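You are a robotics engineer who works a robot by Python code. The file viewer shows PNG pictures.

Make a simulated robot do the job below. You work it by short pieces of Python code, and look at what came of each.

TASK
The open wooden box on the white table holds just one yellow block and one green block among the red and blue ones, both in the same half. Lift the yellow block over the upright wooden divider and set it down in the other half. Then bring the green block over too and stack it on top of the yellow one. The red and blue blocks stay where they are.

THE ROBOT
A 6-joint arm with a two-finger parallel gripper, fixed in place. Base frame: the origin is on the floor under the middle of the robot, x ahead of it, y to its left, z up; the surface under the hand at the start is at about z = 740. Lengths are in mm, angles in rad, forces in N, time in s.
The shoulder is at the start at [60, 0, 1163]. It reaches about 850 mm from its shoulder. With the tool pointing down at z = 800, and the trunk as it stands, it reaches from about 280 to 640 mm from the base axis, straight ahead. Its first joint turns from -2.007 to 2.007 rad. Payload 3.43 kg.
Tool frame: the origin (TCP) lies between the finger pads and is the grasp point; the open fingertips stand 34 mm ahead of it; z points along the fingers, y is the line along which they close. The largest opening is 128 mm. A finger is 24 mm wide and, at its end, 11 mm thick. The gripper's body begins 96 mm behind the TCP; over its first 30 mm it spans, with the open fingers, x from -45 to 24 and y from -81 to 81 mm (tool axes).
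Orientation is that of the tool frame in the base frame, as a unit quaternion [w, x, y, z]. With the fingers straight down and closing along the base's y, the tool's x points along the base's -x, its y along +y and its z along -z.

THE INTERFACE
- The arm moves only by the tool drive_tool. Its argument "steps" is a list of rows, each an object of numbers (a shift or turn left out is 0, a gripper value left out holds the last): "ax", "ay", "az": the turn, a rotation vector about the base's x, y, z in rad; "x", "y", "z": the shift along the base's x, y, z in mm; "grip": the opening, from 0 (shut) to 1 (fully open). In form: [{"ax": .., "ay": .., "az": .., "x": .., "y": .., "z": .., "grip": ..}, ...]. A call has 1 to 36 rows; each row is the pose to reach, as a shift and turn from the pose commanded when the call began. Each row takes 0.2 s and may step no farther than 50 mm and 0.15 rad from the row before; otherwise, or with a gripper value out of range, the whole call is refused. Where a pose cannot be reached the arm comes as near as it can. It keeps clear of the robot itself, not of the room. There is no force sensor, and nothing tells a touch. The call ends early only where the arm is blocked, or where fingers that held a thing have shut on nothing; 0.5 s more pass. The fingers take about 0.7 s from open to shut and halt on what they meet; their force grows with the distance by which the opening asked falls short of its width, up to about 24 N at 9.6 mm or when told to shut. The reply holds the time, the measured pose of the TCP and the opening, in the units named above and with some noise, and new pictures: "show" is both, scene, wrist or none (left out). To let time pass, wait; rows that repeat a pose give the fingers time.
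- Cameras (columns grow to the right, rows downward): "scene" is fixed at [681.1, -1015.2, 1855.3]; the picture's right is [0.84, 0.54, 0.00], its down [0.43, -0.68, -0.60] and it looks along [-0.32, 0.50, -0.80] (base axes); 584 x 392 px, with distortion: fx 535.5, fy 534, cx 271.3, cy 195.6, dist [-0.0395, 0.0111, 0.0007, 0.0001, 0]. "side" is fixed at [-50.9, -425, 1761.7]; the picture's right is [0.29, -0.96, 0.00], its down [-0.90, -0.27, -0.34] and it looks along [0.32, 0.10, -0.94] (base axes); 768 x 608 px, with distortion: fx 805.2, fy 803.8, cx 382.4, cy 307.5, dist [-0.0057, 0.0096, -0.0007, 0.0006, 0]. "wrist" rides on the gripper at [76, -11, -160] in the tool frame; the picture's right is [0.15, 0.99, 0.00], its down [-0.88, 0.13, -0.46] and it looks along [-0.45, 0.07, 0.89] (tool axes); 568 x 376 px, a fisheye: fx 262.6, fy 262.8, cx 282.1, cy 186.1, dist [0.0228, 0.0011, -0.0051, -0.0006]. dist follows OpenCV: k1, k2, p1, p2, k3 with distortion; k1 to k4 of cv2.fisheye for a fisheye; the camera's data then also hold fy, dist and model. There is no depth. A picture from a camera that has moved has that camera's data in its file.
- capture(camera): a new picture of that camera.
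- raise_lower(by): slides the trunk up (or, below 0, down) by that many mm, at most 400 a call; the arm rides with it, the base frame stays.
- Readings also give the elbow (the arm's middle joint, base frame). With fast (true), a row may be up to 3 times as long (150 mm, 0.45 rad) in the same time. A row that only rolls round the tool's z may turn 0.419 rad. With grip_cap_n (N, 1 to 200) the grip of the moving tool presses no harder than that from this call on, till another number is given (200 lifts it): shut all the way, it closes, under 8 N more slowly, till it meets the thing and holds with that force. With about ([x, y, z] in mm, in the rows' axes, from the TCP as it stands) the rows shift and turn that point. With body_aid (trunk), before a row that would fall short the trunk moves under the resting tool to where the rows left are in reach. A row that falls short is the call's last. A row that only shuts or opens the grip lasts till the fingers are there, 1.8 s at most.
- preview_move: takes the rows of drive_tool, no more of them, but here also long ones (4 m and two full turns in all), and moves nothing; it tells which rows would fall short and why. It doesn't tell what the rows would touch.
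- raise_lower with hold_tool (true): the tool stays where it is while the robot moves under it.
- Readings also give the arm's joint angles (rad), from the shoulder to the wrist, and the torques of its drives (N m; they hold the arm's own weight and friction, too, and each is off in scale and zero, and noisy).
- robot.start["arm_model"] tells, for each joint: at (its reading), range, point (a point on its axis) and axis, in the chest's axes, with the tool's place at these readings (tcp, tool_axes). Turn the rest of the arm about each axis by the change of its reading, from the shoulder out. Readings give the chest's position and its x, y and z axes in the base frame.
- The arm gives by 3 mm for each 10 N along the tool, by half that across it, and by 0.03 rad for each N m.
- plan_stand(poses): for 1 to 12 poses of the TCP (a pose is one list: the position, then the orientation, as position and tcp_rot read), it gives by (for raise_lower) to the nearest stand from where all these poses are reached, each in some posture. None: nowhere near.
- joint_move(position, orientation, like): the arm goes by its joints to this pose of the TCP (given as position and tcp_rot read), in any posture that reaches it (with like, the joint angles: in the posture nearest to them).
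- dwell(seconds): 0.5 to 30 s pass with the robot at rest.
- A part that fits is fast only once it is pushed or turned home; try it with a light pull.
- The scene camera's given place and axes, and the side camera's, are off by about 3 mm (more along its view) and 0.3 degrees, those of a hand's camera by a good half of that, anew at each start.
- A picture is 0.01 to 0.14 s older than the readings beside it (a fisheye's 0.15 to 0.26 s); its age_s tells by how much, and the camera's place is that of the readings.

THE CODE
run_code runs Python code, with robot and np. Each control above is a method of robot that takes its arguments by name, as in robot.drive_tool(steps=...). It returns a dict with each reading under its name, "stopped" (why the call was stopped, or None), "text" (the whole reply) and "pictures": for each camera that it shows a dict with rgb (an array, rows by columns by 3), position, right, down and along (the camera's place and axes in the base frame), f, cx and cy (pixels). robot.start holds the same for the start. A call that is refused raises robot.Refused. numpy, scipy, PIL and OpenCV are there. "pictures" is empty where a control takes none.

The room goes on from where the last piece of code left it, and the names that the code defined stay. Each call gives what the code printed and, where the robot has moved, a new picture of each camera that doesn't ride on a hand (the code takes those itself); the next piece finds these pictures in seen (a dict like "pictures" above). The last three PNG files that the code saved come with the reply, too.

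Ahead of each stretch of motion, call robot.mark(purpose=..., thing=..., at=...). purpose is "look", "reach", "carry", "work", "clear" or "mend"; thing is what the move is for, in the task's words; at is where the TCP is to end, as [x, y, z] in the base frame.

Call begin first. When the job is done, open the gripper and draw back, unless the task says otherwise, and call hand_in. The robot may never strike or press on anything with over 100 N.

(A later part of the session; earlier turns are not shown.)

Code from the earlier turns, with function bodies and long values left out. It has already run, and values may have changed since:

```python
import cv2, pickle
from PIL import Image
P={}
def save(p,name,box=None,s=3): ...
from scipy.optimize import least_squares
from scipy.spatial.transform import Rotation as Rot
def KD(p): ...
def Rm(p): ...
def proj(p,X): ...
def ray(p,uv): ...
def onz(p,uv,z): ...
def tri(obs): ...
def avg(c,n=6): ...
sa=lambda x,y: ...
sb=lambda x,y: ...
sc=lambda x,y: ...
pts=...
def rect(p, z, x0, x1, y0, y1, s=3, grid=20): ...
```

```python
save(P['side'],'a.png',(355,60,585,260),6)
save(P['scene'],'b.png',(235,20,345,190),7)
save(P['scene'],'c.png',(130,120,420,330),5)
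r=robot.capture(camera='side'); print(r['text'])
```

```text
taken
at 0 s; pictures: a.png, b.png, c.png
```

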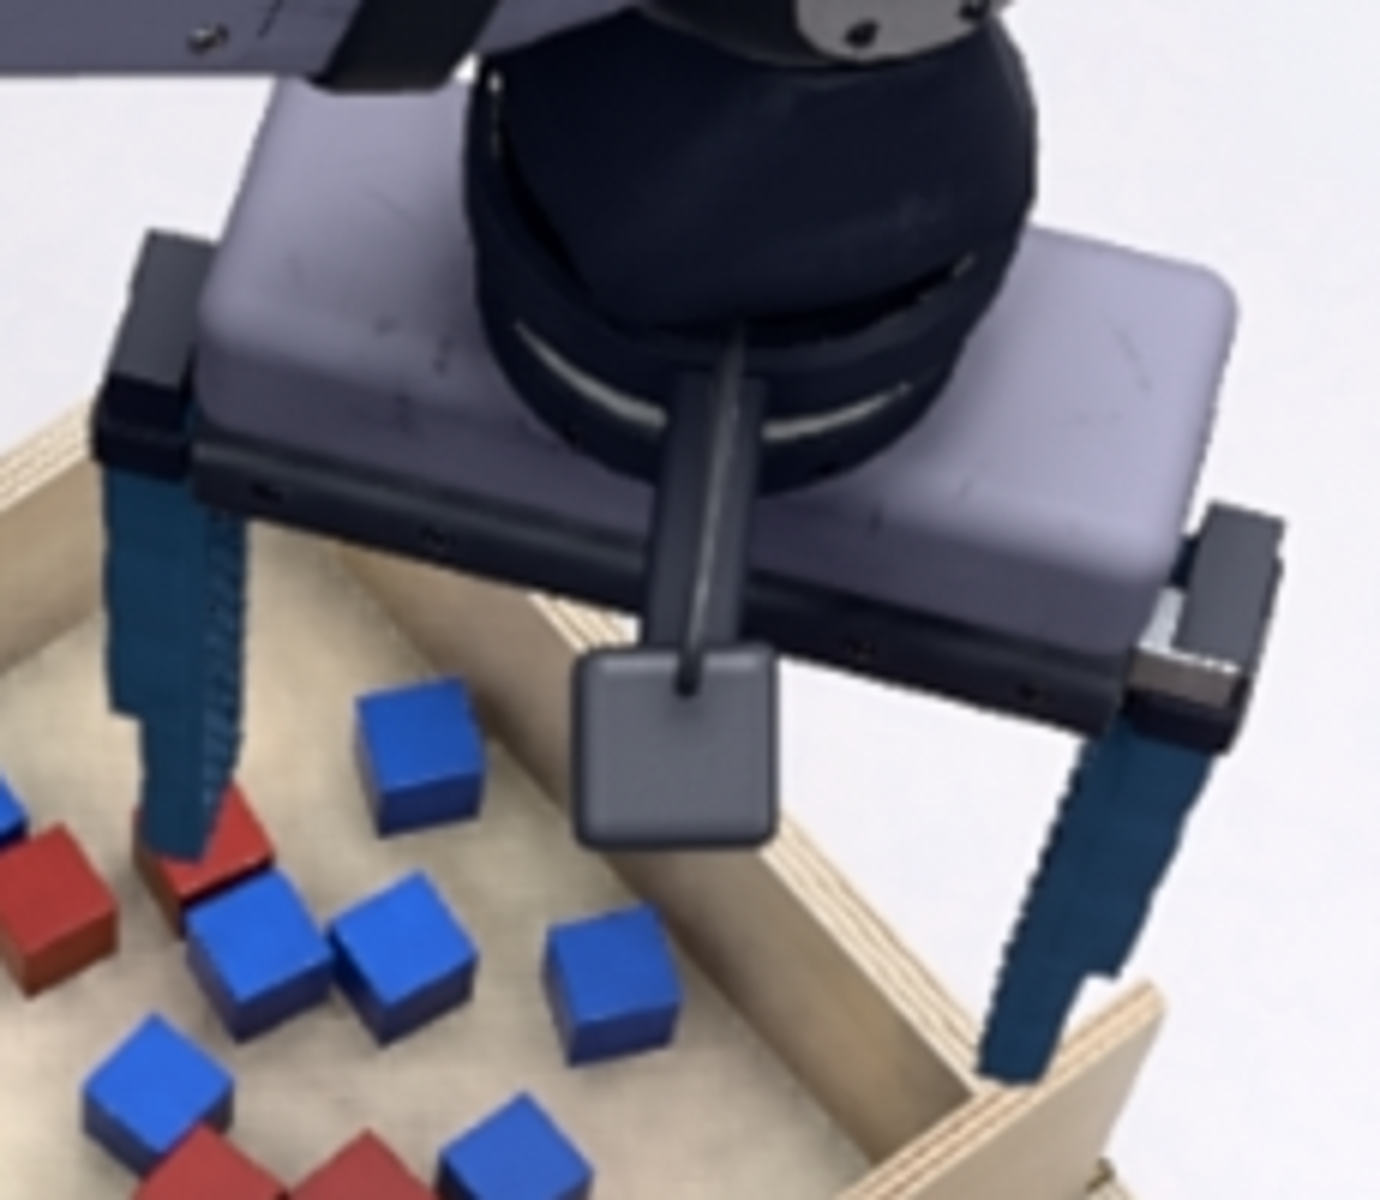

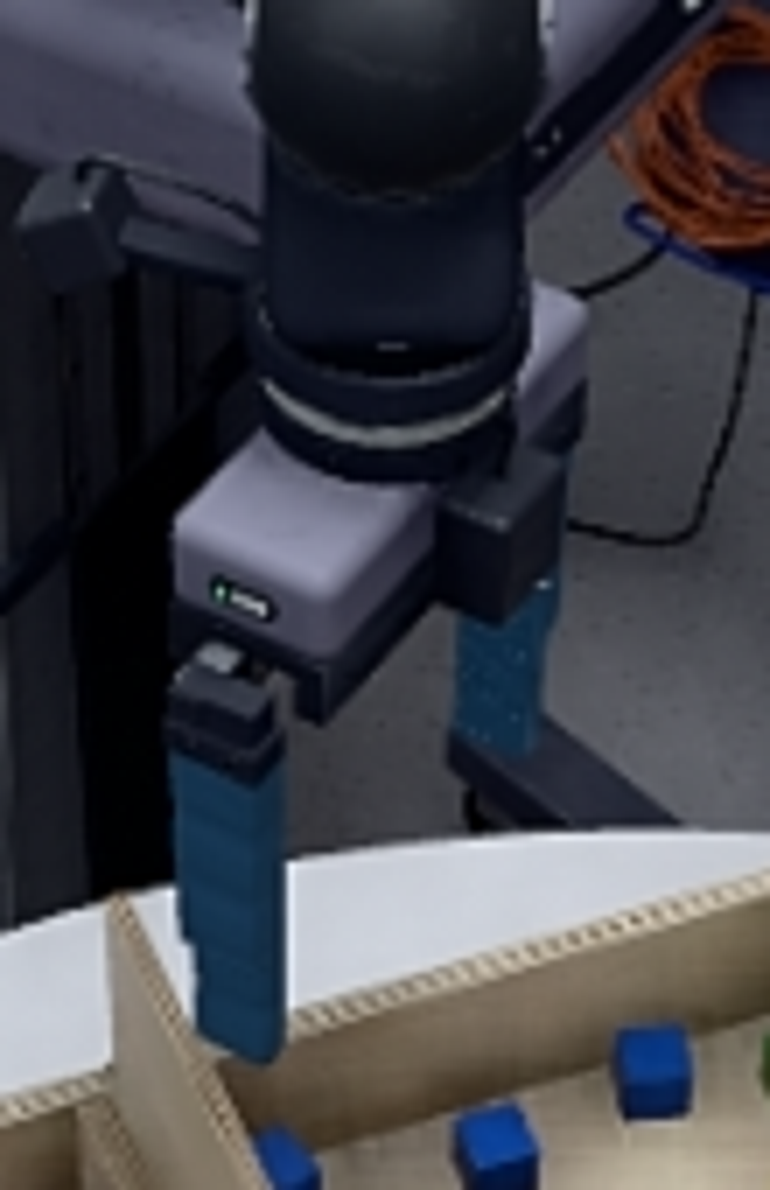

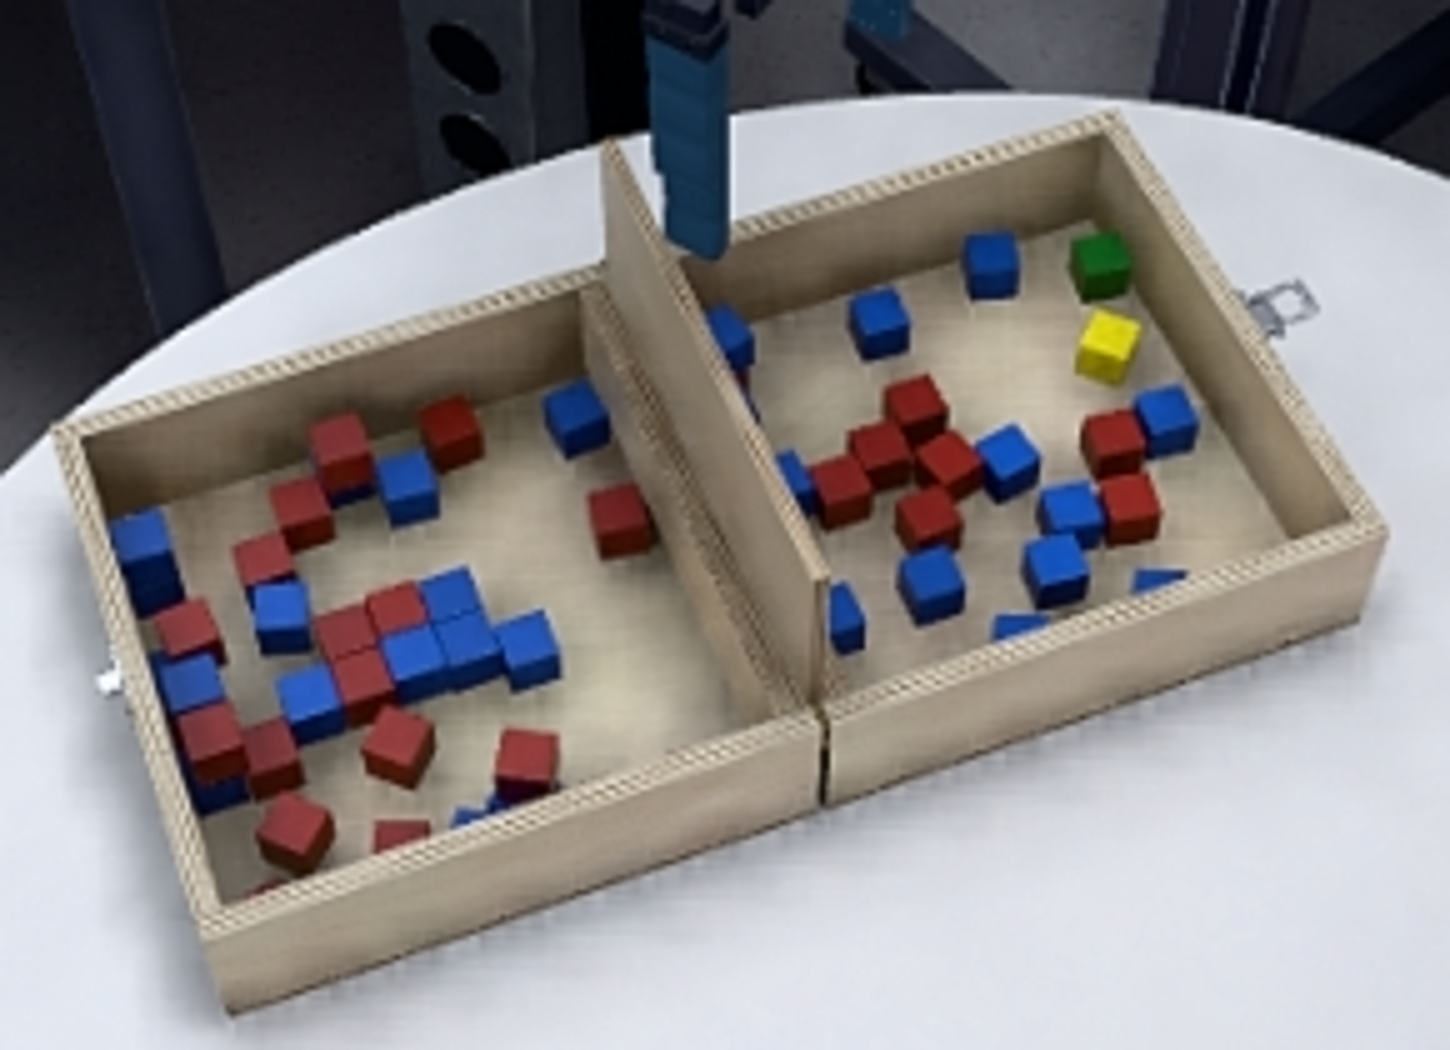

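```python
def cr(x0,y0,s): return lambda x,y:np.array([x0+(x+.5)/s-.5,y0+(y+.5)/s-.5])
sb2=cr(350,220,3.5); w4=cr(90,0,4); s9=cr(225,175,9); w10=cr(330,100,10); a14=cr(320,135,14); s6=cr(355,60,6); a7=cr(235,20,7)
tops=[(a14(425,497),s9(492,465),w10(638,495)),
(sa(879,309),sb(437,706),w4(1073,409)),(sa(618,508),sb(914,982),w4(713,245)),(sa(527,637),sb2(573,560),w4(524,238)),
(sa(398,737),sb2(766,671),w4(370,187)),(sa(295,825),sb2(926,754),w4(254,160)),(sa(577,405),sb2(203,612),w4(821,143)),
(sa(406,474),sb2(382,798),w4(653,21)),(sa(932,570),sb(885,535),w4(776,572)),(sa(1057,558),sb(809,386),w4(839,671)),
(sa(916,396),sb(588,621),w4(976,484)),(sa(1167,406),sb(510,296),w4(1045,708)),(sa(1114,430),sb(571,353),w4(1004,674)),
(a14(450,725),s9(843,377),None)]
rims=[(a14(428,168),s9(165,397),w10(920,497)),(sa(1352,519),None,w4(926,925)),(sa(222,905),sb2(1163,724),w4(84,206)),(sa(81,438),sb2(577,1217),None)]
divs=[(sa(611,139),sb(590,938),w4(1006,108)),(sa(823,577),sb(1308,420),w4(453,673))]
def adj(p,d):
    q=dict(p); q['position']=p['position']+d[:3]; R=Rot.from_rotvec(d[3:]).as_matrix()
    for k in ['right','down','along']: q[k]=R@p[k]
    return q
names=['scene','side','wrist']
allp=[(o,0) for o in tops]+[(o,1) for o in rims]+[(o,2) for o in divs]
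X0=np.array([tri([(P[n],uv) for n,uv in zip(names,o) if uv is not None])[0] for o,_ in allp])
tcp0=np.array([308.3,-391.0,1087.5])
def res(v):
    cams=[adj(P[n],v[6*i:6*i+6]) for i,n in enumerate(names)]
    zs=v[18:21]; xy=v[21:].reshape(-1,2); r=[]
    for j,c in enumerate(cams):
        idx=[i for i,(o,g) in enumerate(allp) if o[j] is not None]
        X=np.array([[*xy[i],zs[allp[i][1]]] for i in idx])
        r+=list(((proj(c,X)-np.array([allp[i][0][j] for i in idx]))/0.4).ravel())
    for i,(sp,sr) in enumerate([(3,.005),(3,.005),(1.8,.004)]):
        r+=list(v[6*i:6*i+3]/sp)+list(v[6*i+3:6*i+6]/sr)
    r+=list((proj(cams[1],tcp0+[-9,64,-34])[0]-s6(200,860))/[1,3])
    r+=list((proj(cams[1],tcp0+[-9,-64,-34])[0]-s6(978,1073))/[1,3])
    return np.array(r)
v0=np.r_[np.zeros(18),760,806,913,X0[:,:2].ravel()]
s=least_squares(res,v0,x_scale=np.r_[[1,1,1,.001,.001,.001]*3,np.ones(len(v0)-18)])
v=s.x; print(s.cost,len(s.fun)); print(v[:18].reshape(3,6)*[1,1,1,57.3,57.3,57.3]); print(v[18:21]); print(v[21:].reshape(-1,2)); print(s.fun[-4:])
print('sd',np.sqrt(np.diag(np.linalg.inv(s.jac.T@s.jac)))[18:23])
C={n:adj(P[n],v[6*i:6*i+6]) for i,n in enumerate(names)}; DC={n:v[6*i:6*i+6].copy() for i,n in enumerate(names)}
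zt,zr,zd=v[18:21]; XY=v[21:].reshape(-1,2)
G=onz(C['side'],[s9(385,437),s9(527,362),s9(598,494),s9(460,565)],zt)
Y=onz(C['side'],[s9(775,294),s9(940,316),s9(912,462),s9(745,438)],zt)
for Q in (G,Y):
    d=np.roll(Q,-1,0)-Q; print(Q,Q.mean(0),np.linalg.norm(d,axis=1),np.degrees(np.arctan2(d[:,1],d[:,0])))
c0=XY[14]; u=XY[15]-c0; print(np.linalg.norm(u)); u/=np.linalg.norm(u); n=XY[17]-c0; print(np.linalg.norm(n)); n/=np.linalg.norm(n); print(u,n,u@n,np.degrees(np.arctan2(u[1],u[0])))
print('green in box',(G[:,:2]-c0)@np.c_[u,n]); print('yellow in box',(Y[:,:2]-c0)@np.c_[u,n]); print((XY-c0)@np.c_[u,n])
# finger profile on plane x = tcp-12
for q in [(200,860),(148,853),(140,718),(110,712),(103,465),(92,455),(978,1073),(1035,1082),(1085,975),(1117,977),(1213,757),(1232,750),(1090,740)]:
    d=ray(C['side'],s6(*q))[0]; o=C['side']['position']; X=o+d*(tcp0[0]-12-o[0])/d[0]; print(q,X-tcp0)
```

```text
24.163252165400813 136
[[-2.5  -0.41 -0.94 -0.04  0.23  0.15]
 [-2.26  0.77 -0.74 -0.14 -0.12  0.14]
 [ 2.64  1.29  0.37 -0.1  -0.19  0.01]]
[765.88 813.13 917.61]
[[ 363.81 -154.52]
 [ 286.08 -251.43]
 [ 240.5  -426.77]
 [ 245.97 -511.34]
 [ 226.19 -587.3 ]
 [ 213.47 -648.37]
 [ 188.32 -387.34]
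 [ 141.98 -467.02]
 [ 388.5  -376.33]
 [ 434.98 -337.02]
 [ 329.85 -289.96]
 [ 438.44 -228.  ]
 [ 423.32 -254.75]
 [ 393.17 -200.96]
 [ 340.41 -118.89]
 [ 550.59 -273.18]
 [ 233.52 -712.63]
 [  20.64 -559.37]
 [ 181.85 -338.46]
 [ 391.89 -491.37]]
[ 1.14 -0.32 -1.45 -0.71]
sd [2.84 2.67 2.34 1.91 1.58]
[[ 363.5  -137.61  765.88]
 [ 381.69 -154.08  765.88]
 [ 363.83 -171.64  765.88]
 [ 346.64 -155.57  765.88]] [ 363.92 -154.72  765.88] [24.53 25.05 23.53 24.64] [ -42.16 -135.47  136.94   46.81]
[[ 403.58 -186.56  765.88]
 [ 407.32 -211.86  765.88]
 [ 382.67 -215.43  765.88]
 [ 379.16 -189.93  765.88]] [ 393.18 -200.95  765.88] [25.57 24.91 25.74 24.65] [ -81.58 -171.75   97.84    7.87]
260.7317725456377
544.3135459425388
[ 0.81 -0.59] [-0.59 -0.81] 0.005313028015406853 -36.28247636812684
green in box [[29.69  1.58]
 [54.1   4.22]
 [50.09 28.93]
 [26.73 26.03]]
yellow in box [[ 90.97  17.65]
 [108.95  35.92]
 [ 91.19  53.3 ]
 [ 73.27  34.73]]
[[ 39.95  15.09]
 [ 34.64 139.17]
 [101.65 307.85]
 [156.11 373.07]
 [185.11 446.16]
 [211.   503.06]
 [ 36.26 306.59]
 [ 46.05 398.29]
 [191.11 180.08]
 [205.32 120.96]
 [ 92.72 144.64]
 [143.59  30.71]
 [147.23  61.24]
 [ 91.09  35.42]
 [  0.     0.  ]
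 [260.73   1.39]
 [265.19 543.28]
 [  2.89 544.31]
 [  2.12 270.83]
 [261.92 271.18]]
(200, 860) [-12.    64.32 -30.68]
(148, 853) [-12.    73.16 -33.17]
(140, 718) [-12.    74.41  11.26]
(110, 712) [-12.    79.27  10.61]
(103, 465) [-12.    79.7   81.49]
(92, 455) [-12.    81.3   83.36]
(978, 1073) [-12.   -65.72 -31.55]
(1035, 1082) [-12.   -74.7  -29.34]
(1085, 975) [-12.   -75.54  10.07]
(1117, 977) [-12.   -80.12  12.11]
(1213, 757) [-12.   -80.34  81.44]
(1232, 750) [-12.   -82.36  84.52]
(1090, 740) [-12.   -63.7   77.46]
at 0 s; pictures: none, as the robot has not moved
```

```python
R0=np.diag([-1.,1,-1])
def RR(yaw,lean=8): return Rot.from_euler('z',yaw,degrees=True)*Rot.from_euler('y',-lean,degrees=True)*Rot.from_matrix(R0)
def q2R(q): return Rot.from_quat([q[1],q[2],q[3],q[0]])
def R2q(R): x,y,z,w=R.as_quat(); return [w,x,y,z]
cmd={'p':np.array(robot.start['position'],float),'R':Rot.from_matrix(R0),'g':1.0}
def rows(path):
    out=[]
    for p,R,g in path:
        d=np.array(p)-cmd['p']; a=(R*cmd['R'].inv()).as_rotvec()
        out.append(dict(x=float(d[0]),y=float(d[1]),z=float(d[2]),ax=float(a[0]),ay=float(a[1]),az=float(a[2]),grip=float(g)))
    return out
def go(path,**kw):
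    r=robot.drive_tool(steps=rows(path),**kw)
    cmd['p'],cmd['R'],cmd['g']=np.array(path[-1][0],float),path[-1][1],path[-1][2]
    print(r['text']); print('stopped',r['stopped'],'err',np.array(r['position'])-cmd['p'],np.degrees((q2R(r['tcp_rot'])*cmd['R'].inv()).as_rotvec()))
    return r
from scipy.special import comb
def bez(ctrl,N=400):
    ctrl=np.array(ctrl,float); k=len(ctrl)-1; t=np.linspace(0,1,N)[:,None]
    return sum(comb(k,i)*t**i*(1-t)**(k-i)*ctrl[i] for i in range(k+1))
def ss(x): x=np.clip(x,0,1); return x*x*(3-2*x)
def along(curve,Ra,Rb,ga,gb,n,rw=(0,1),gw=(0,1)):
    L=np.r_[0,np.cumsum(np.linalg.norm(np.diff(curve,axis=0),axis=1))]; out=[]
    dv=(Rb*Ra.inv()).as_rotvec()
    for i in range(1,n+1):
        f=ss(i/n); p=np.array([np.interp(f*L[-1],L,curve[:,k]) for k in range(3)])
        fr=np.clip((f-rw[0])/(rw[1]-rw[0]),0,1); fg=np.clip((f-gw[0])/(gw[1]-gw[0]),0,1)
        out.append((p,Rot.from_rotvec(dv*fr)*Ra,ga+(gb-ga)*fg))
    return out
def chk(path):
    ps=np.array([cmd['p']]+[p for p,_,_ in path]); Rs=[cmd['R']]+[R for _,R,_ in path]
    print('n',len(path),'max step',np.linalg.norm(np.diff(ps,axis=0),axis=1).max(),'max turn',max((a*b.inv()).magnitude() for a,b in zip(Rs[1:],Rs[:-1])))
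def box(X): X=np.atleast_2d(X); return np.c_[(X[:,:2]-c0)@np.c_[u,n],X[:,2]]
def fingers(p,R,w):
    pts=[]
    for sg in (1,-1):
        for z,t in [(34,11),(-10,11),(-10,16),(-34,16)]:
            for x in (12,-12):
                for y in (w/2,w/2+t): pts.append([x,sg*y,z])
    return p+R.apply(pts)
Yc=np.array([393.2,-201,753]); RY=RR(8.1)
gY=Yc-RY.apply([0,0,28]); preY=gY-RY.apply([0,0,80])
Gc=np.array([363.9,-154.7,753]); RG=RR(48.5)
gG=Gc-RG.apply([-4,0,28])
dest=np.r_[c0+u*88+n*355,753]; RD=RR(53.7)
gD=dest-RD.apply([0,0,28])
print(gY,preY,gG,dest,gD)
print('clear Y',box(fingers(gY,RY,38)).min(0),'clear G',box(fingers(gG,RG,36)).min(0))
print(robot.plan_stand(poses=[[*map(float,p),*map(float,R2q(R))] for p,R in [(gY,RY),(gG,RG),(gD,RD),(np.array([270,-340,1000]),RD)]])['text'])
path=along(bez([cmd['p'],[345,-260,1075],preY-RY.apply([0,0,110]),preY]),cmd['R'],RY,1,38/128,11,gw=(0,.9))
chk(path); print(robot.preview_move(steps=rows(path+[(gY,RY,.3),(gY+[-30,0,220],RY,.3),(gD+[0,0,220],RD,.3),(gD,RD,.3),(gD+[0,0,220],RD,.3),(gG+[0,0,220],RG,.3),(gG,RG,.3)]))['text'])
```

```text
[ 389.34 -201.55  780.73] [ 378.32 -203.12  859.95] [ 358.69 -160.59  780.17] [ 202.8  -458.25  753.  ] [ 200.49 -461.39  780.73]
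clear Y [ 52.     5.04 745.39] clear G [  4.04   3.67 744.83]
by: -100.0
n 11 max step 45.32607164969186 max turn 0.02700961343440241
every row is in reach
at 0 s; pictures: scene, side
```

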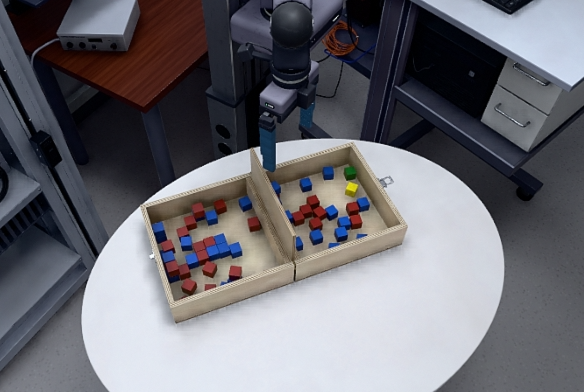

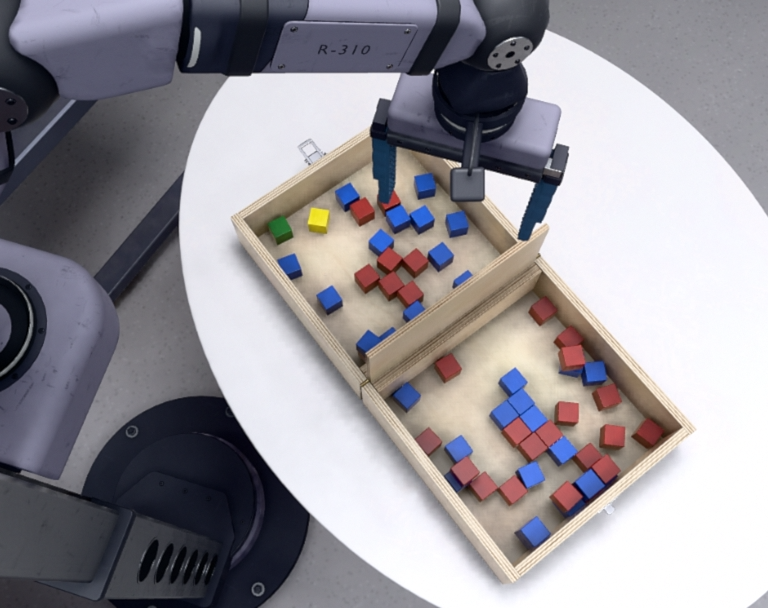

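```python
am=robot.start['arm_model']; chest=np.array(robot.start['chest position'])
def fk(q):
    p=np.array(am['tcp']); R=Rot.from_matrix(np.array(am['tool_axes']).T)
    for i in range(6,-1,-1):
        r=Rot.from_rotvec(np.array(am['axis'][i])*(q[i]-am['at'][i])); o=np.array(am['point'][i]); p=o+r.apply(p-o); R=r*R
    return p+chest,R
def ik(p,R):
    f=lambda q:np.r_[fk(q)[0]-p,300*(fk(q)[1]*R.inv()).as_rotvec(),q[2]]
    s=least_squares(f,am['at']); return s.x,round(s.cost,3)
for p,R in [(preY,RY),(gY,RY),(gG,RG),(gG+[0,0,120],RG),(gD,RD),(np.array([270,-340,1000.]),RD)]:
    print(p,robot.plan_stand(poses=[[*map(float,p),*map(float,R2q(R))]])['text'],*ik(p,R))
```

```text
[ 378.32 -203.12  859.95] by: 0.0 [ 0.63  0.65 -0.    2.11  0.34  0.29 -1.1 ] 0.0
[ 389.34 -201.55  780.73] by: 0.0 [ 0.61  0.91  0.    2.    0.64  0.16 -1.38] 0.0
[ 358.69 -160.59  780.17] by: 0.0 [ 0.6   0.89  0.    2.1   0.8   0.19 -2.23] 0.0
[ 358.69 -160.59  900.17] by: 0.0 [ 0.6   0.49 -0.    2.2   0.33  0.45 -1.74] 0.0
[ 200.49 -461.39  780.73] by: -100.0 [ 1.33  1.18  0.    1.29  0.15  0.77 -2.38] 0.0
[ 270. -340. 1000.] by: 0.0 [ 1.1   0.44 -0.    1.82  0.15  0.95 -2.13] 0.0
at 0 s; pictures: scene, side
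```

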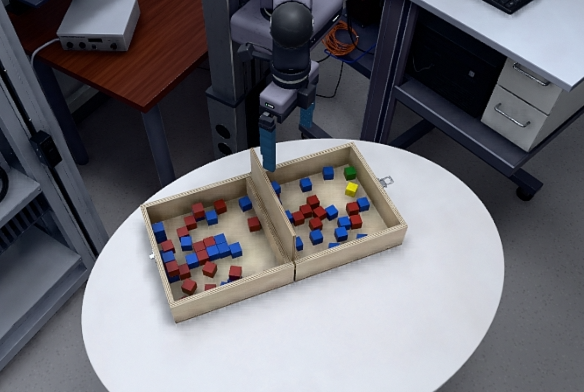

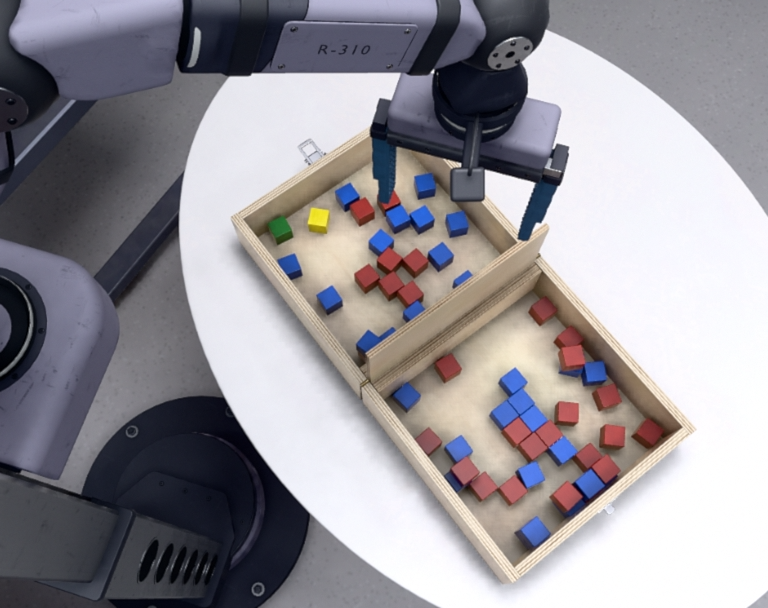

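```python
for dp,R in [([0,0,0],RR(50)),([2,0,0],RD),([0,0,20],RD),([0,0,0],RR(53.7,0))]:
    print(robot.plan_stand(poses=[[*map(float,gD+dp),*map(float,R2q(R))]])['text'])
robot.mark(purpose='reach',thing='yellow block',at=[float(x) for x in gY])
r1=go(path)
W1=avg('wrist'); S1=avg('side'); E1=avg('scene')
def cube(c,yaw,a=25):
    R=Rot.from_euler('z',yaw,degrees=True)
    return np.array(c)+R.apply(np.array([[1,1,1],[1,-1,1],[-1,-1,1],[-1,1,1],[1,1,-1],[1,-1,-1],[-1,-1,-1],[-1,1,-1]])*a/2)
ED=[(0,1),(1,2),(2,3),(3,0),(4,5),(5,6),(6,7),(7,4),(0,4),(1,5),(2,6),(3,7)]
def show(p,name,bx,s,cubes=(),pts=()):
    im=np.array(Image.fromarray(p['rgb']).crop(bx).resize((int((bx[2]-bx[0])*s),int((bx[3]-bx[1])*s)),Image.BICUBIC))
    f=lambda X:[tuple(int(round(t)) for t in (q+.5-bx[:2])*s-.5) for q in proj(p,X)]
    for c in cubes:
        q=f(c)
        for a,b in ED: cv2.line(im,q[a],q[b],(255,0,255),1)
    if len(pts):
        for q in f(pts): cv2.circle(im,q,3,(255,0,0),-1)
    Image.fromarray(im).save(name)
def tips(r): return np.array(r['position'])+q2R(r['tcp_rot']).apply([[x,sg*(r['width']/2+t),34] for x in(-12,12) for sg in (1,-1) for t in (0,11)])
show(W1,'a.png',(190,60,400,250),6,[cube(Yc,8.1),cube(Gc,46.5)],np.r_[tips(r1),[[*c0,zr]]])
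save(W1,'b.png',None,2.5)
```

```text
by: -100.0
by: -100.0
by: -100.0
by: -100.0
t: 2.7
position: [379.5, -204.8, 861.5]
tcp_rot: [0.069, -0.072, 0.995, 0.006]
width: 38.3
joint angles: [0.635, 0.653, 0.0, 2.105, 0.332, 0.3, -1.091]
joint torques: [0.1, -11.95, 0.39, -3.79, 0.11, 0.03, 0.01]
elbow: [228.4, -121.8, 1375.9]
joints allow a turn about the tool's z of: [4.014, -1.92]
trunk travel left (down, up): [-843.0, 147.0]
chest position: [-0.0, 0.8, 1162.4]
chest axes: [[1.0, 0.0, 0.0], [0.0, 1.0, 0.0], [0.0, 0.0, 1.0]]
stopped None err [ 1.18 -1.68  1.55] [0.11 0.07 0.19]
at 3 s; pictures: scene, side, a.png, b.png
```

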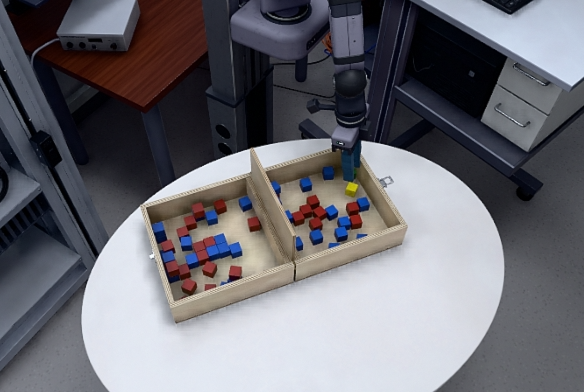

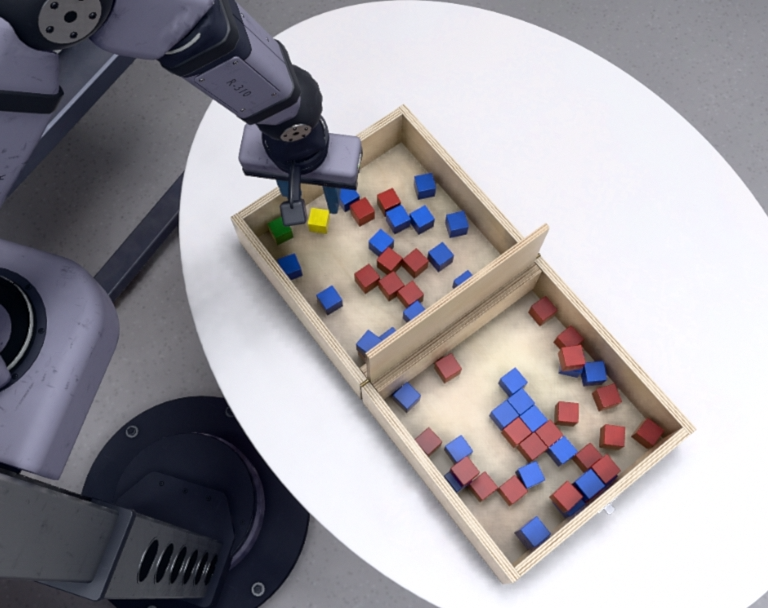

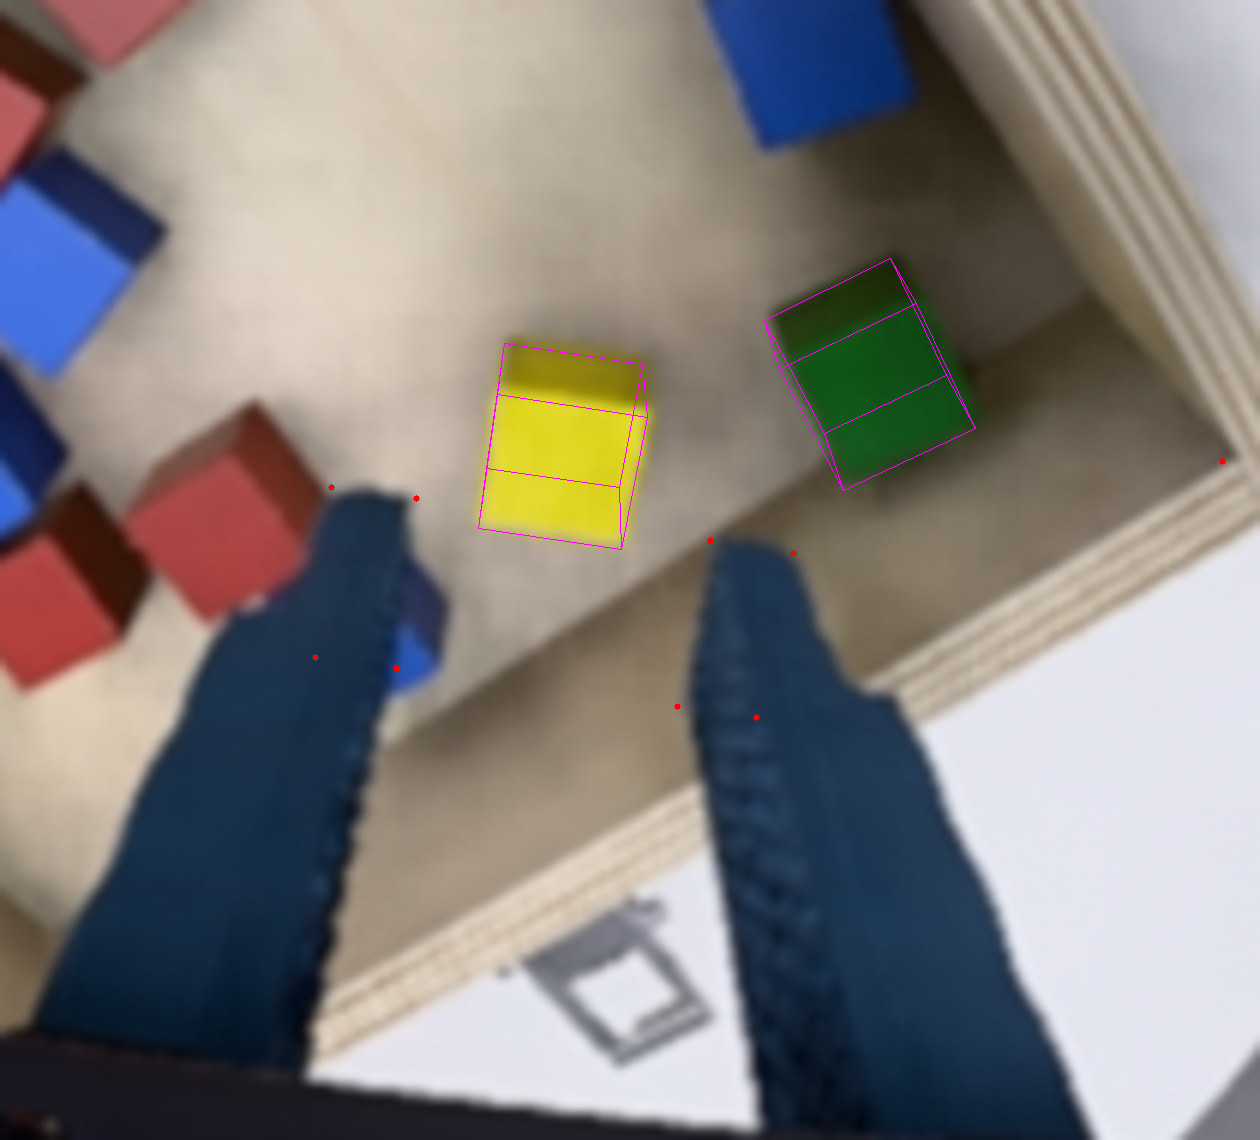

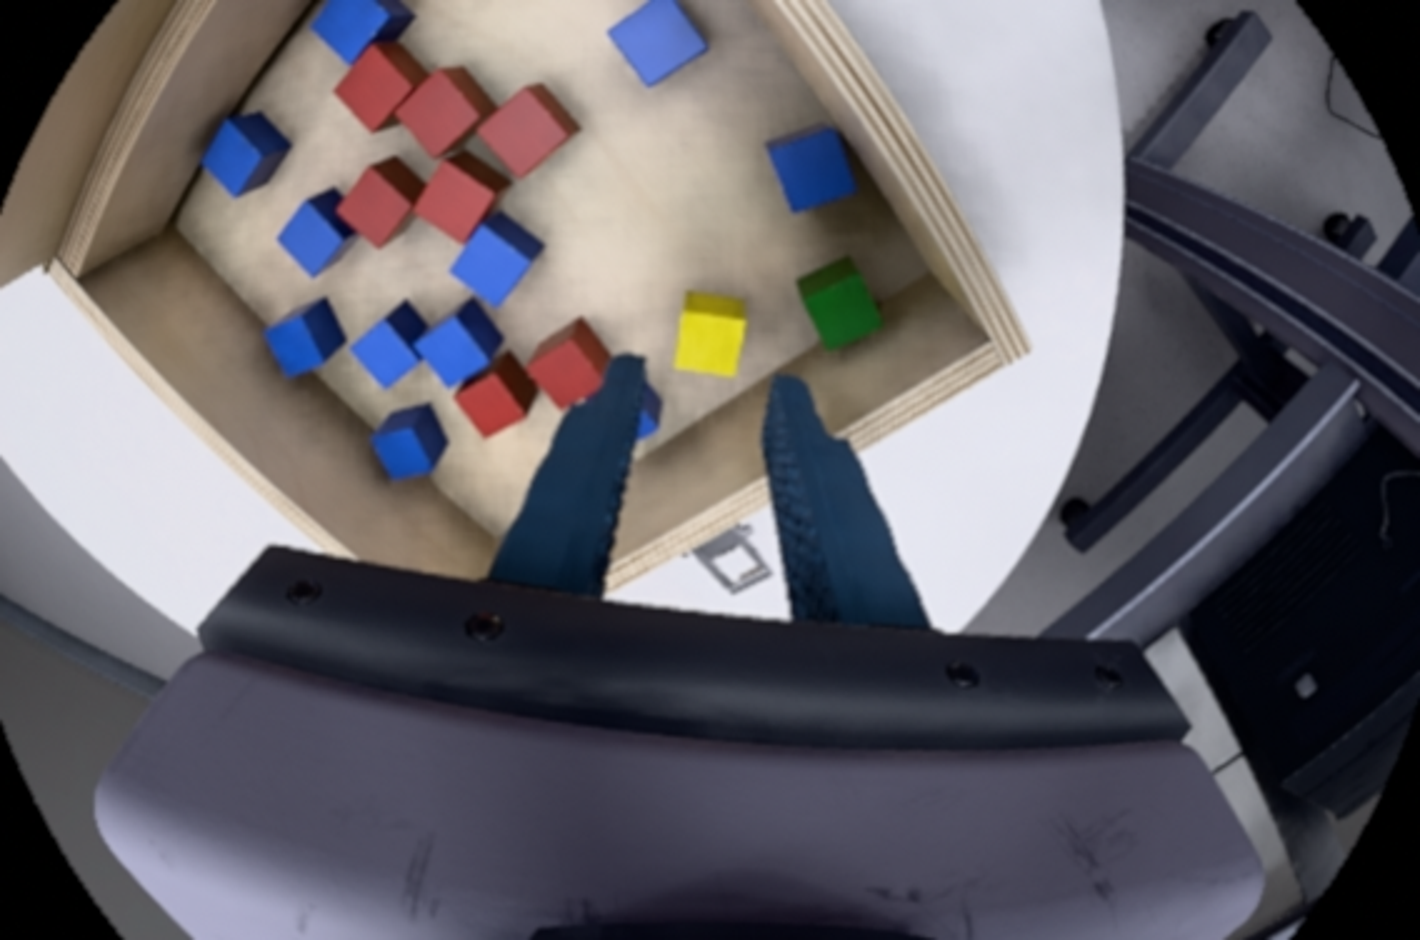

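```python
w6=cr(190,60,6)
o4={0:w6(883,396),1:sc(658,42),8:sc(314,238),9:sc(385,353),10:sc(521,134),13:w6(563,467),14:w6(1237,455)}
R1=q2R(r1['tcp_rot'])*Rot.from_matrix(R0).inv()
def adjw(p,d):
    Rr=Rm(p).T@Rm(P['wrist']); return adj(p,np.r_[Rr@d[:3],Rr@d[3:]])
def res2(vv):
    v=vv[:-6]; e=vv[-6:]
    r=list(res(v)); c=adj(adjw(W1,v[12:18]),e); zs=v[18:21]; xy=v[21:].reshape(-1,2)
    for i,uv in o4.items(): r+=list((proj(c,[*xy[i],zs[allp[i][1]]])[0]-uv)/.4)
    r+=list(e/[.4,.4,.4,.002,.002,.002])
    T=np.array(r1['position'])+q2R(r1['tcp_rot']).apply([[11.5,0,34]])
    r+=list((proj(adjw(W1,v[12:18]),T)[0]-w6(562,518))/[.5,1.5])
    return np.array(r)
s=least_squares(res2,np.r_[v,np.zeros(6)],x_scale=np.r_[[1,1,1,.001,.001,.001]*3,np.ones(len(v)-18),1,1,1,.001,.001,.001])
v2=s.x[:-6]; print(s.cost); print(v2[:18].reshape(3,6)*[1,1,1,57.3,57.3,57.3]); print(v2[18:21]); XY2=v2[21:].reshape(-1,2); print(XY2[[0,13,14,15,17,2,3]]); print(s.x[-6:])
print('sd',np.sqrt(np.diag(np.linalg.inv(s.jac.T@s.jac)))[18:23])
cw=adjw(W1,v2[12:18])
for qq in ([(785,368),(922,303),(981,425),(845,488)],[(499,386),(652,409),(625,547),(477,527)]):
    Q=onz(cw,[w6(*q) for q in qq],v2[18]); d=np.roll(Q,-1,0)-Q; print(Q.mean(0),np.linalg.norm(d,axis=1),np.degrees(np.arctan2(d[:,1],d[:,0]))%90)
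print(q2R(r1['tcp_rot']).inv().apply(W1['position']-r1['position']))
print(W1['position'],robot.start['pictures'].keys(),P['wrist']['position'])
```

```text
38.23024478242818
[[-3.98 -0.24 -0.95 -0.03  0.26  0.1 ]
 [-3.55  0.13 -0.81 -0.08 -0.16  0.09]
 [ 0.1   0.63  0.75 -0.04 -0.37 -0.05]]
[767.51 814.83 919.06]
[[ 363.23 -154.99]
 [ 392.14 -201.41]
 [ 339.24 -118.66]
 [ 549.37 -273.71]
 [  19.76 -558.95]
 [ 239.44 -426.74]
 [ 244.82 -511.16]]
[-0.32 -0.29 -0.31 -0.    0.   -0.  ]
sd [1.96 1.98 1.84 1.27 0.92]
[ 364.7  -153.63  767.51] [24.79 24.44 25.54 24.48] [46.05 47.11 46.16 45.35]
[ 393.55 -200.26  767.51] [25.41 26.1  25.7  26.38] [7.94 8.03 8.55 7.39]
[  75.13  -10.24 -158.62]
[ 285.7 -229.1 1008.2] dict_keys(['scene', 'wrist', 'side']) [ 232.8 -402.6 1247.2]
at 3 s; pictures: none, as the robot has not moved
```

```python
cmd['p']=cmd['p']+[1.3,-1.2,0.6]
Yc=np.array([393.2,-200.7,754.3]); gY=Yc-RY.apply([-0.5,0,28])
path=along(bez([cmd['p'],gY]),RY,RY,38/128,38/128,6)+[(gY,RY,0)]
chk(path)
r2=go(path)
W2=avg('wrist'); S2=avg('side'); E2=avg('scene')
show(W2,'a.png',(190,60,400,250),6,[cube(Yc,8.1),cube([364.3,-154,754.3],46.3)],np.r_[tips(r2)])
save(S2,'b.png',(225,150,375,290),7)
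```

```text
n 7 max step 19.06384698672609 max turn 3.929062510380681e-17
t: 4.8
position: [388.0, -200.7, 782.6]
tcp_rot: [0.069, -0.072, 0.995, 0.006]
width: 24.4
joint angles: [0.611, 0.908, 0.0, 2.004, 0.634, 0.161, -1.377]
joint torques: [0.17, -12.76, 0.26, -3.07, 0.1, 0.03, 0.01]
elbow: [270.2, -145.9, 1318.1]
joints allow a turn about the tool's z of: [4.363, -1.571]
trunk travel left (down, up): [-843.0, 147.0]
chest position: [-0.0, 0.8, 1162.4]
chest axes: [[1.0, 0.0, 0.0], [0.0, 1.0, 0.0], [0.0, 0.0, 1.0]]
stopped None err [-0.85  0.62  0.64] [0.11 0.07 0.19]
at 5 s; pictures: scene, side, a.png, b.png
```

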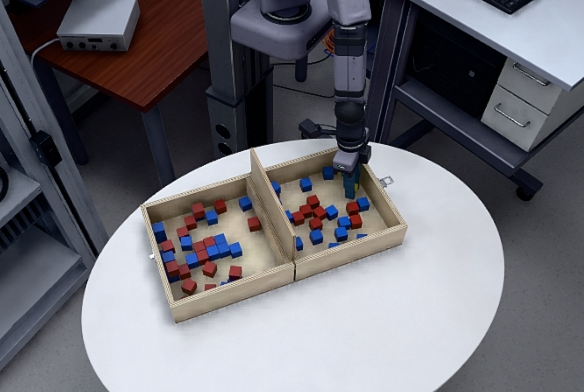

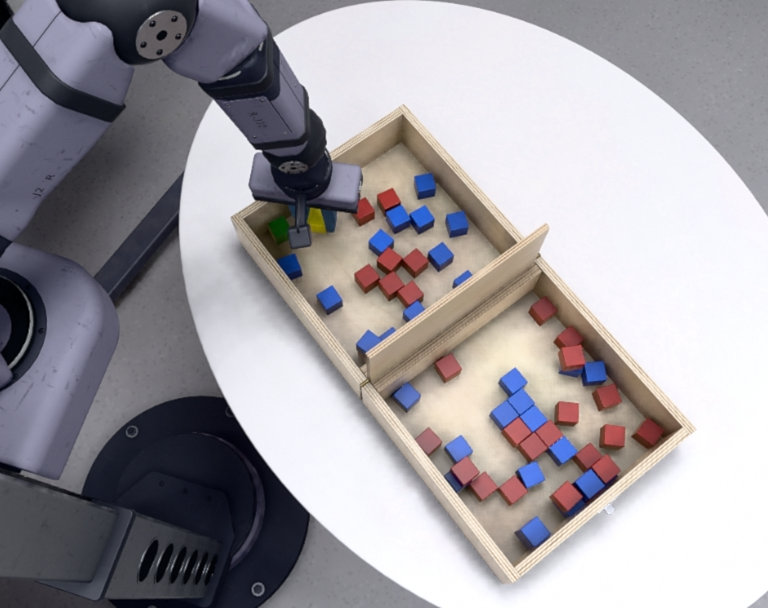

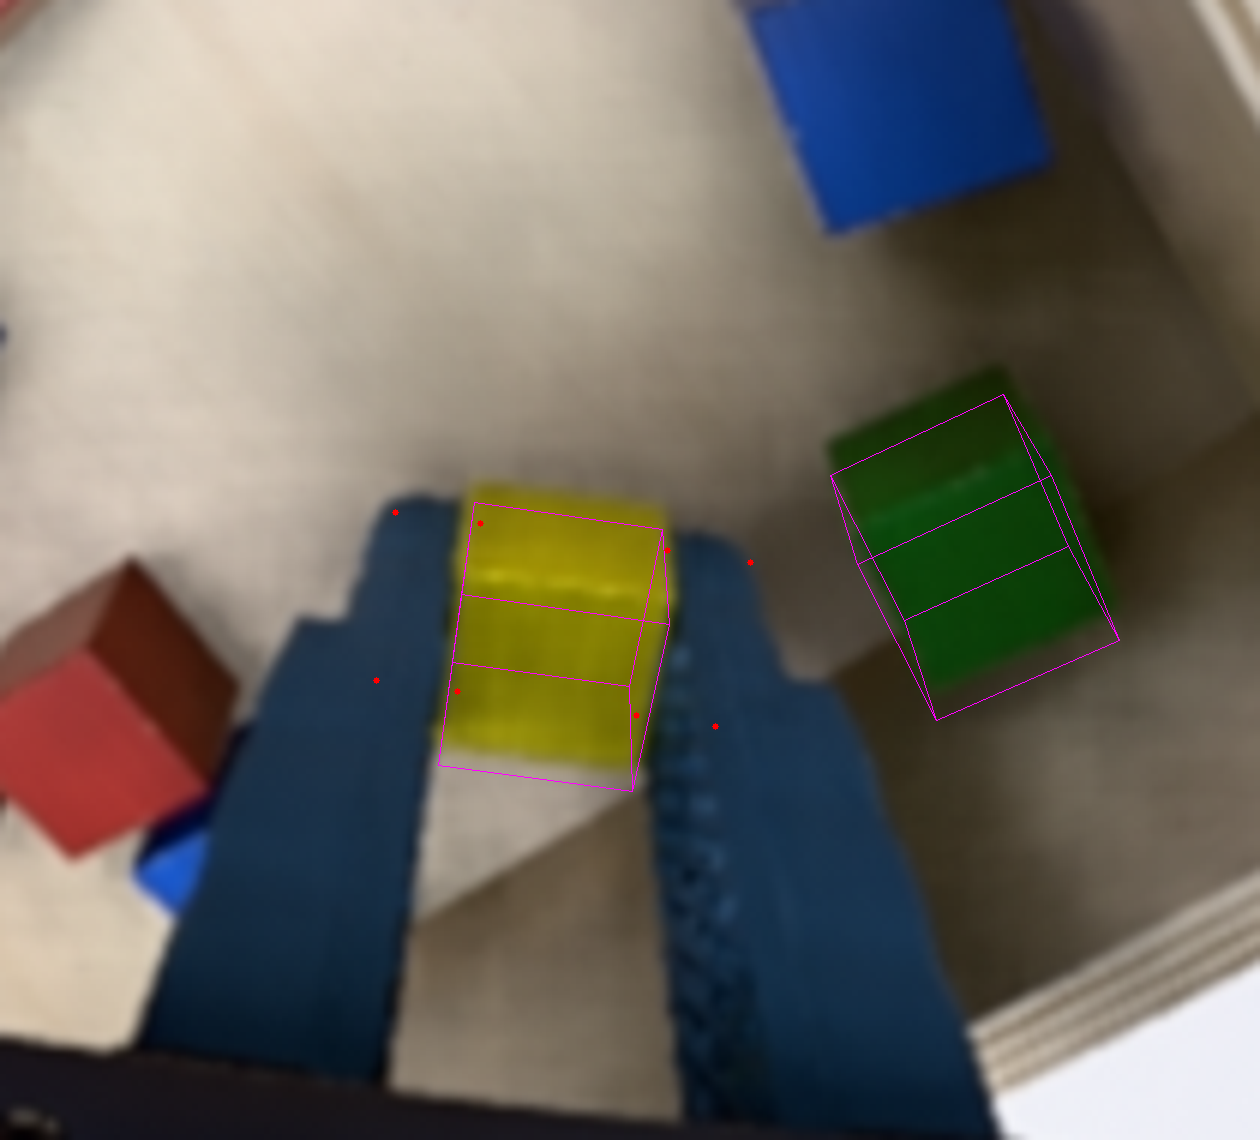

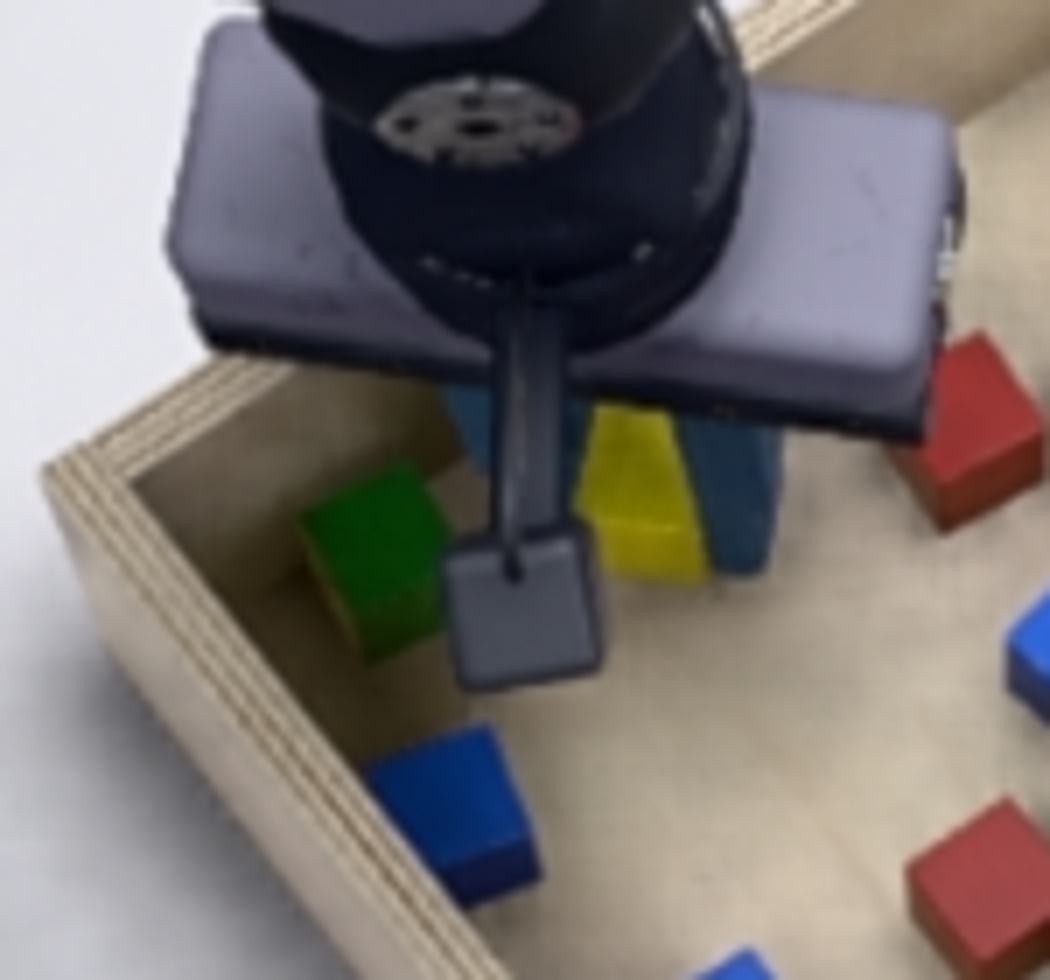

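```python
offY=RY.inv().apply(Yc-gY)
dest=np.r_[c0+u*88+n*355+[-.7,0],754.3]; gD=dest-RD.apply(offY)
def hand_pts(w):
    pts=[[x,y,z] for x in(-14,14) for y in(-w/2-16,0,w/2+16) for z in np.arange(-96,44,6)]
    pts+=[[x,y,z] for x in(-45,-10,24) for y in np.linspace(-81,81,11) for z in np.arange(-96,-200,-8)]
    pts+=[[x,y,z] for x in(40,60,80,100) for y in(-30,10) for z in(-145,-180)]
    return np.array(pts,float)
def divclear(path):
    out=[]; prev=(cmd['p'],cmd['R'])
    for p,R,g in path:
        m=1e9
        for f in np.linspace(0,1,6):
            B=box(prev[0]+(p-prev[0])*f+R.apply(hand_pts(max(25,g*128))))
            d=np.hypot(np.maximum(abs(B[:,1]-271)-5,0),np.maximum(B[:,2]-920,0)); m=min(m,d.min())
        out.append(round(m)); prev=(p,R)
    return out
curve=bez([gY,gY-RY.apply([0,0,230]),[320,-300,1060],gD+[0,0,330],gD-RD.apply([0,0,170]),gD])
path=along(curve,RY,RD,0,0,23,rw=(.14,.66)); chk(path); print(divclear(path)); print(box(np.array([p for p,_,_ in path])))
print(robot.preview_move(steps=rows(path))['text'])
```

```text
n 23 max step 43.956869456747896 max turn 0.09975359265528545
[123, 122, 121, 122, 124, 129, 138, 145, 123, 101, 82, 71, 63, 49, 45, 50, 63, 69, 61, 56, 54, 53, 53]
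[[  87.46   38.62  785.65]
 [  86.44   39.8   796.27]
 [  84.93   42.06  813.13]
 [  83.17   45.89  835.48]
 [  81.43   52.07  862.48]
 [  80.     61.69  893.06]
 [  79.19   76.12  925.74]
 [  79.24   96.82  958.48]
 [  80.19  124.71  988.57]
 [  81.86  159.63 1013.07]
 [  83.89  200.21 1029.12]
 [  85.9   243.87 1033.87]
 [  87.52  286.39 1024.56]
 [  88.55  321.6  1000.76]
 [  89.05  345.25  967.35]
 [  89.24  358.44  930.97]
 [  89.3   364.51  895.75]
 [  89.32  366.26  863.72]
 [  89.32  365.64  835.97]
 [  89.32  363.97  813.28]
 [  89.32  362.15  796.3 ]
 [  89.32  360.78  785.65]
 [  89.32  360.27  781.96]]
every row is in reach
at 5 s; pictures: scene, side
```

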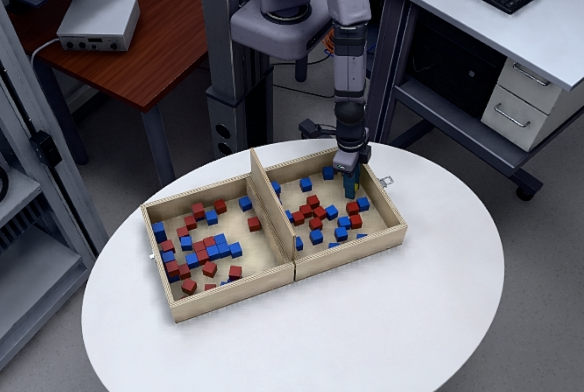

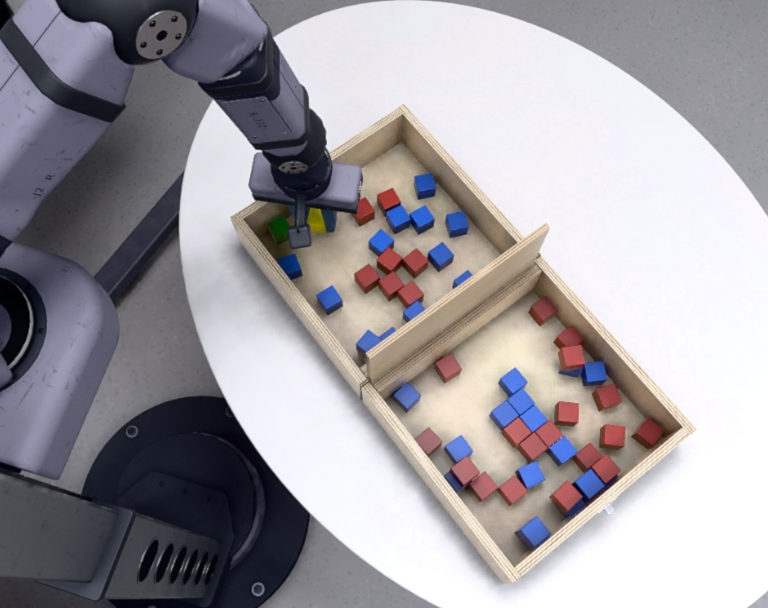

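```python
robot.mark(purpose='carry',thing='yellow block',at=[float(x) for x in gD])
r3=go(path)
W3=avg('wrist'); S3=avg('side'); E3=avg('scene')
show(W3,'a.png',(190,60,400,250),6,[cube(dest,53.7)],np.r_[tips(r3)])
save(W3,'b.png',None,2.5)
for r in (robot.start,r1,r2,r3): print(fk(r['joint angles'])[0],r['position'])
```

```text
t: 9.8
position: [199.4, -461.7, 780.7]
tcp_rot: [0.063, -0.453, 0.889, 0.032]
width: 24.4
joint angles: [1.335, 1.175, 0.0, 1.288, 0.152, 0.775, -2.389]
joint torques: [0.54, -15.08, 0.36, -5.01, 0.2, -0.03, -0.06]
elbow: [127.9, -279.7, 1245.9]
joints allow a turn about the tool's z of: [5.411, -0.524]
trunk travel left (down, up): [-843.0, 147.0]
chest position: [-0.1, 1.0, 1162.4]
chest axes: [[1.0, 0.0, 0.0001], [0.0, 1.0, -0.0002], [-0.0001, 0.0002, 1.0]]
stopped None err [-0.1   0.09 -1.26] [ 0.08 -0.07  0.3 ]
[ 308.69 -390.87 1088.23] [307.8, -390.6, 1087.5]
[ 379.28 -204.46  860.52] [379.5, -204.8, 861.5]
[ 387.75 -199.7   781.83] [388.0, -200.7, 782.6]
[ 198.48 -462.    782.13] [199.4, -461.7, 780.7]
at 10 s; pictures: scene, side, a.png, b.png
```

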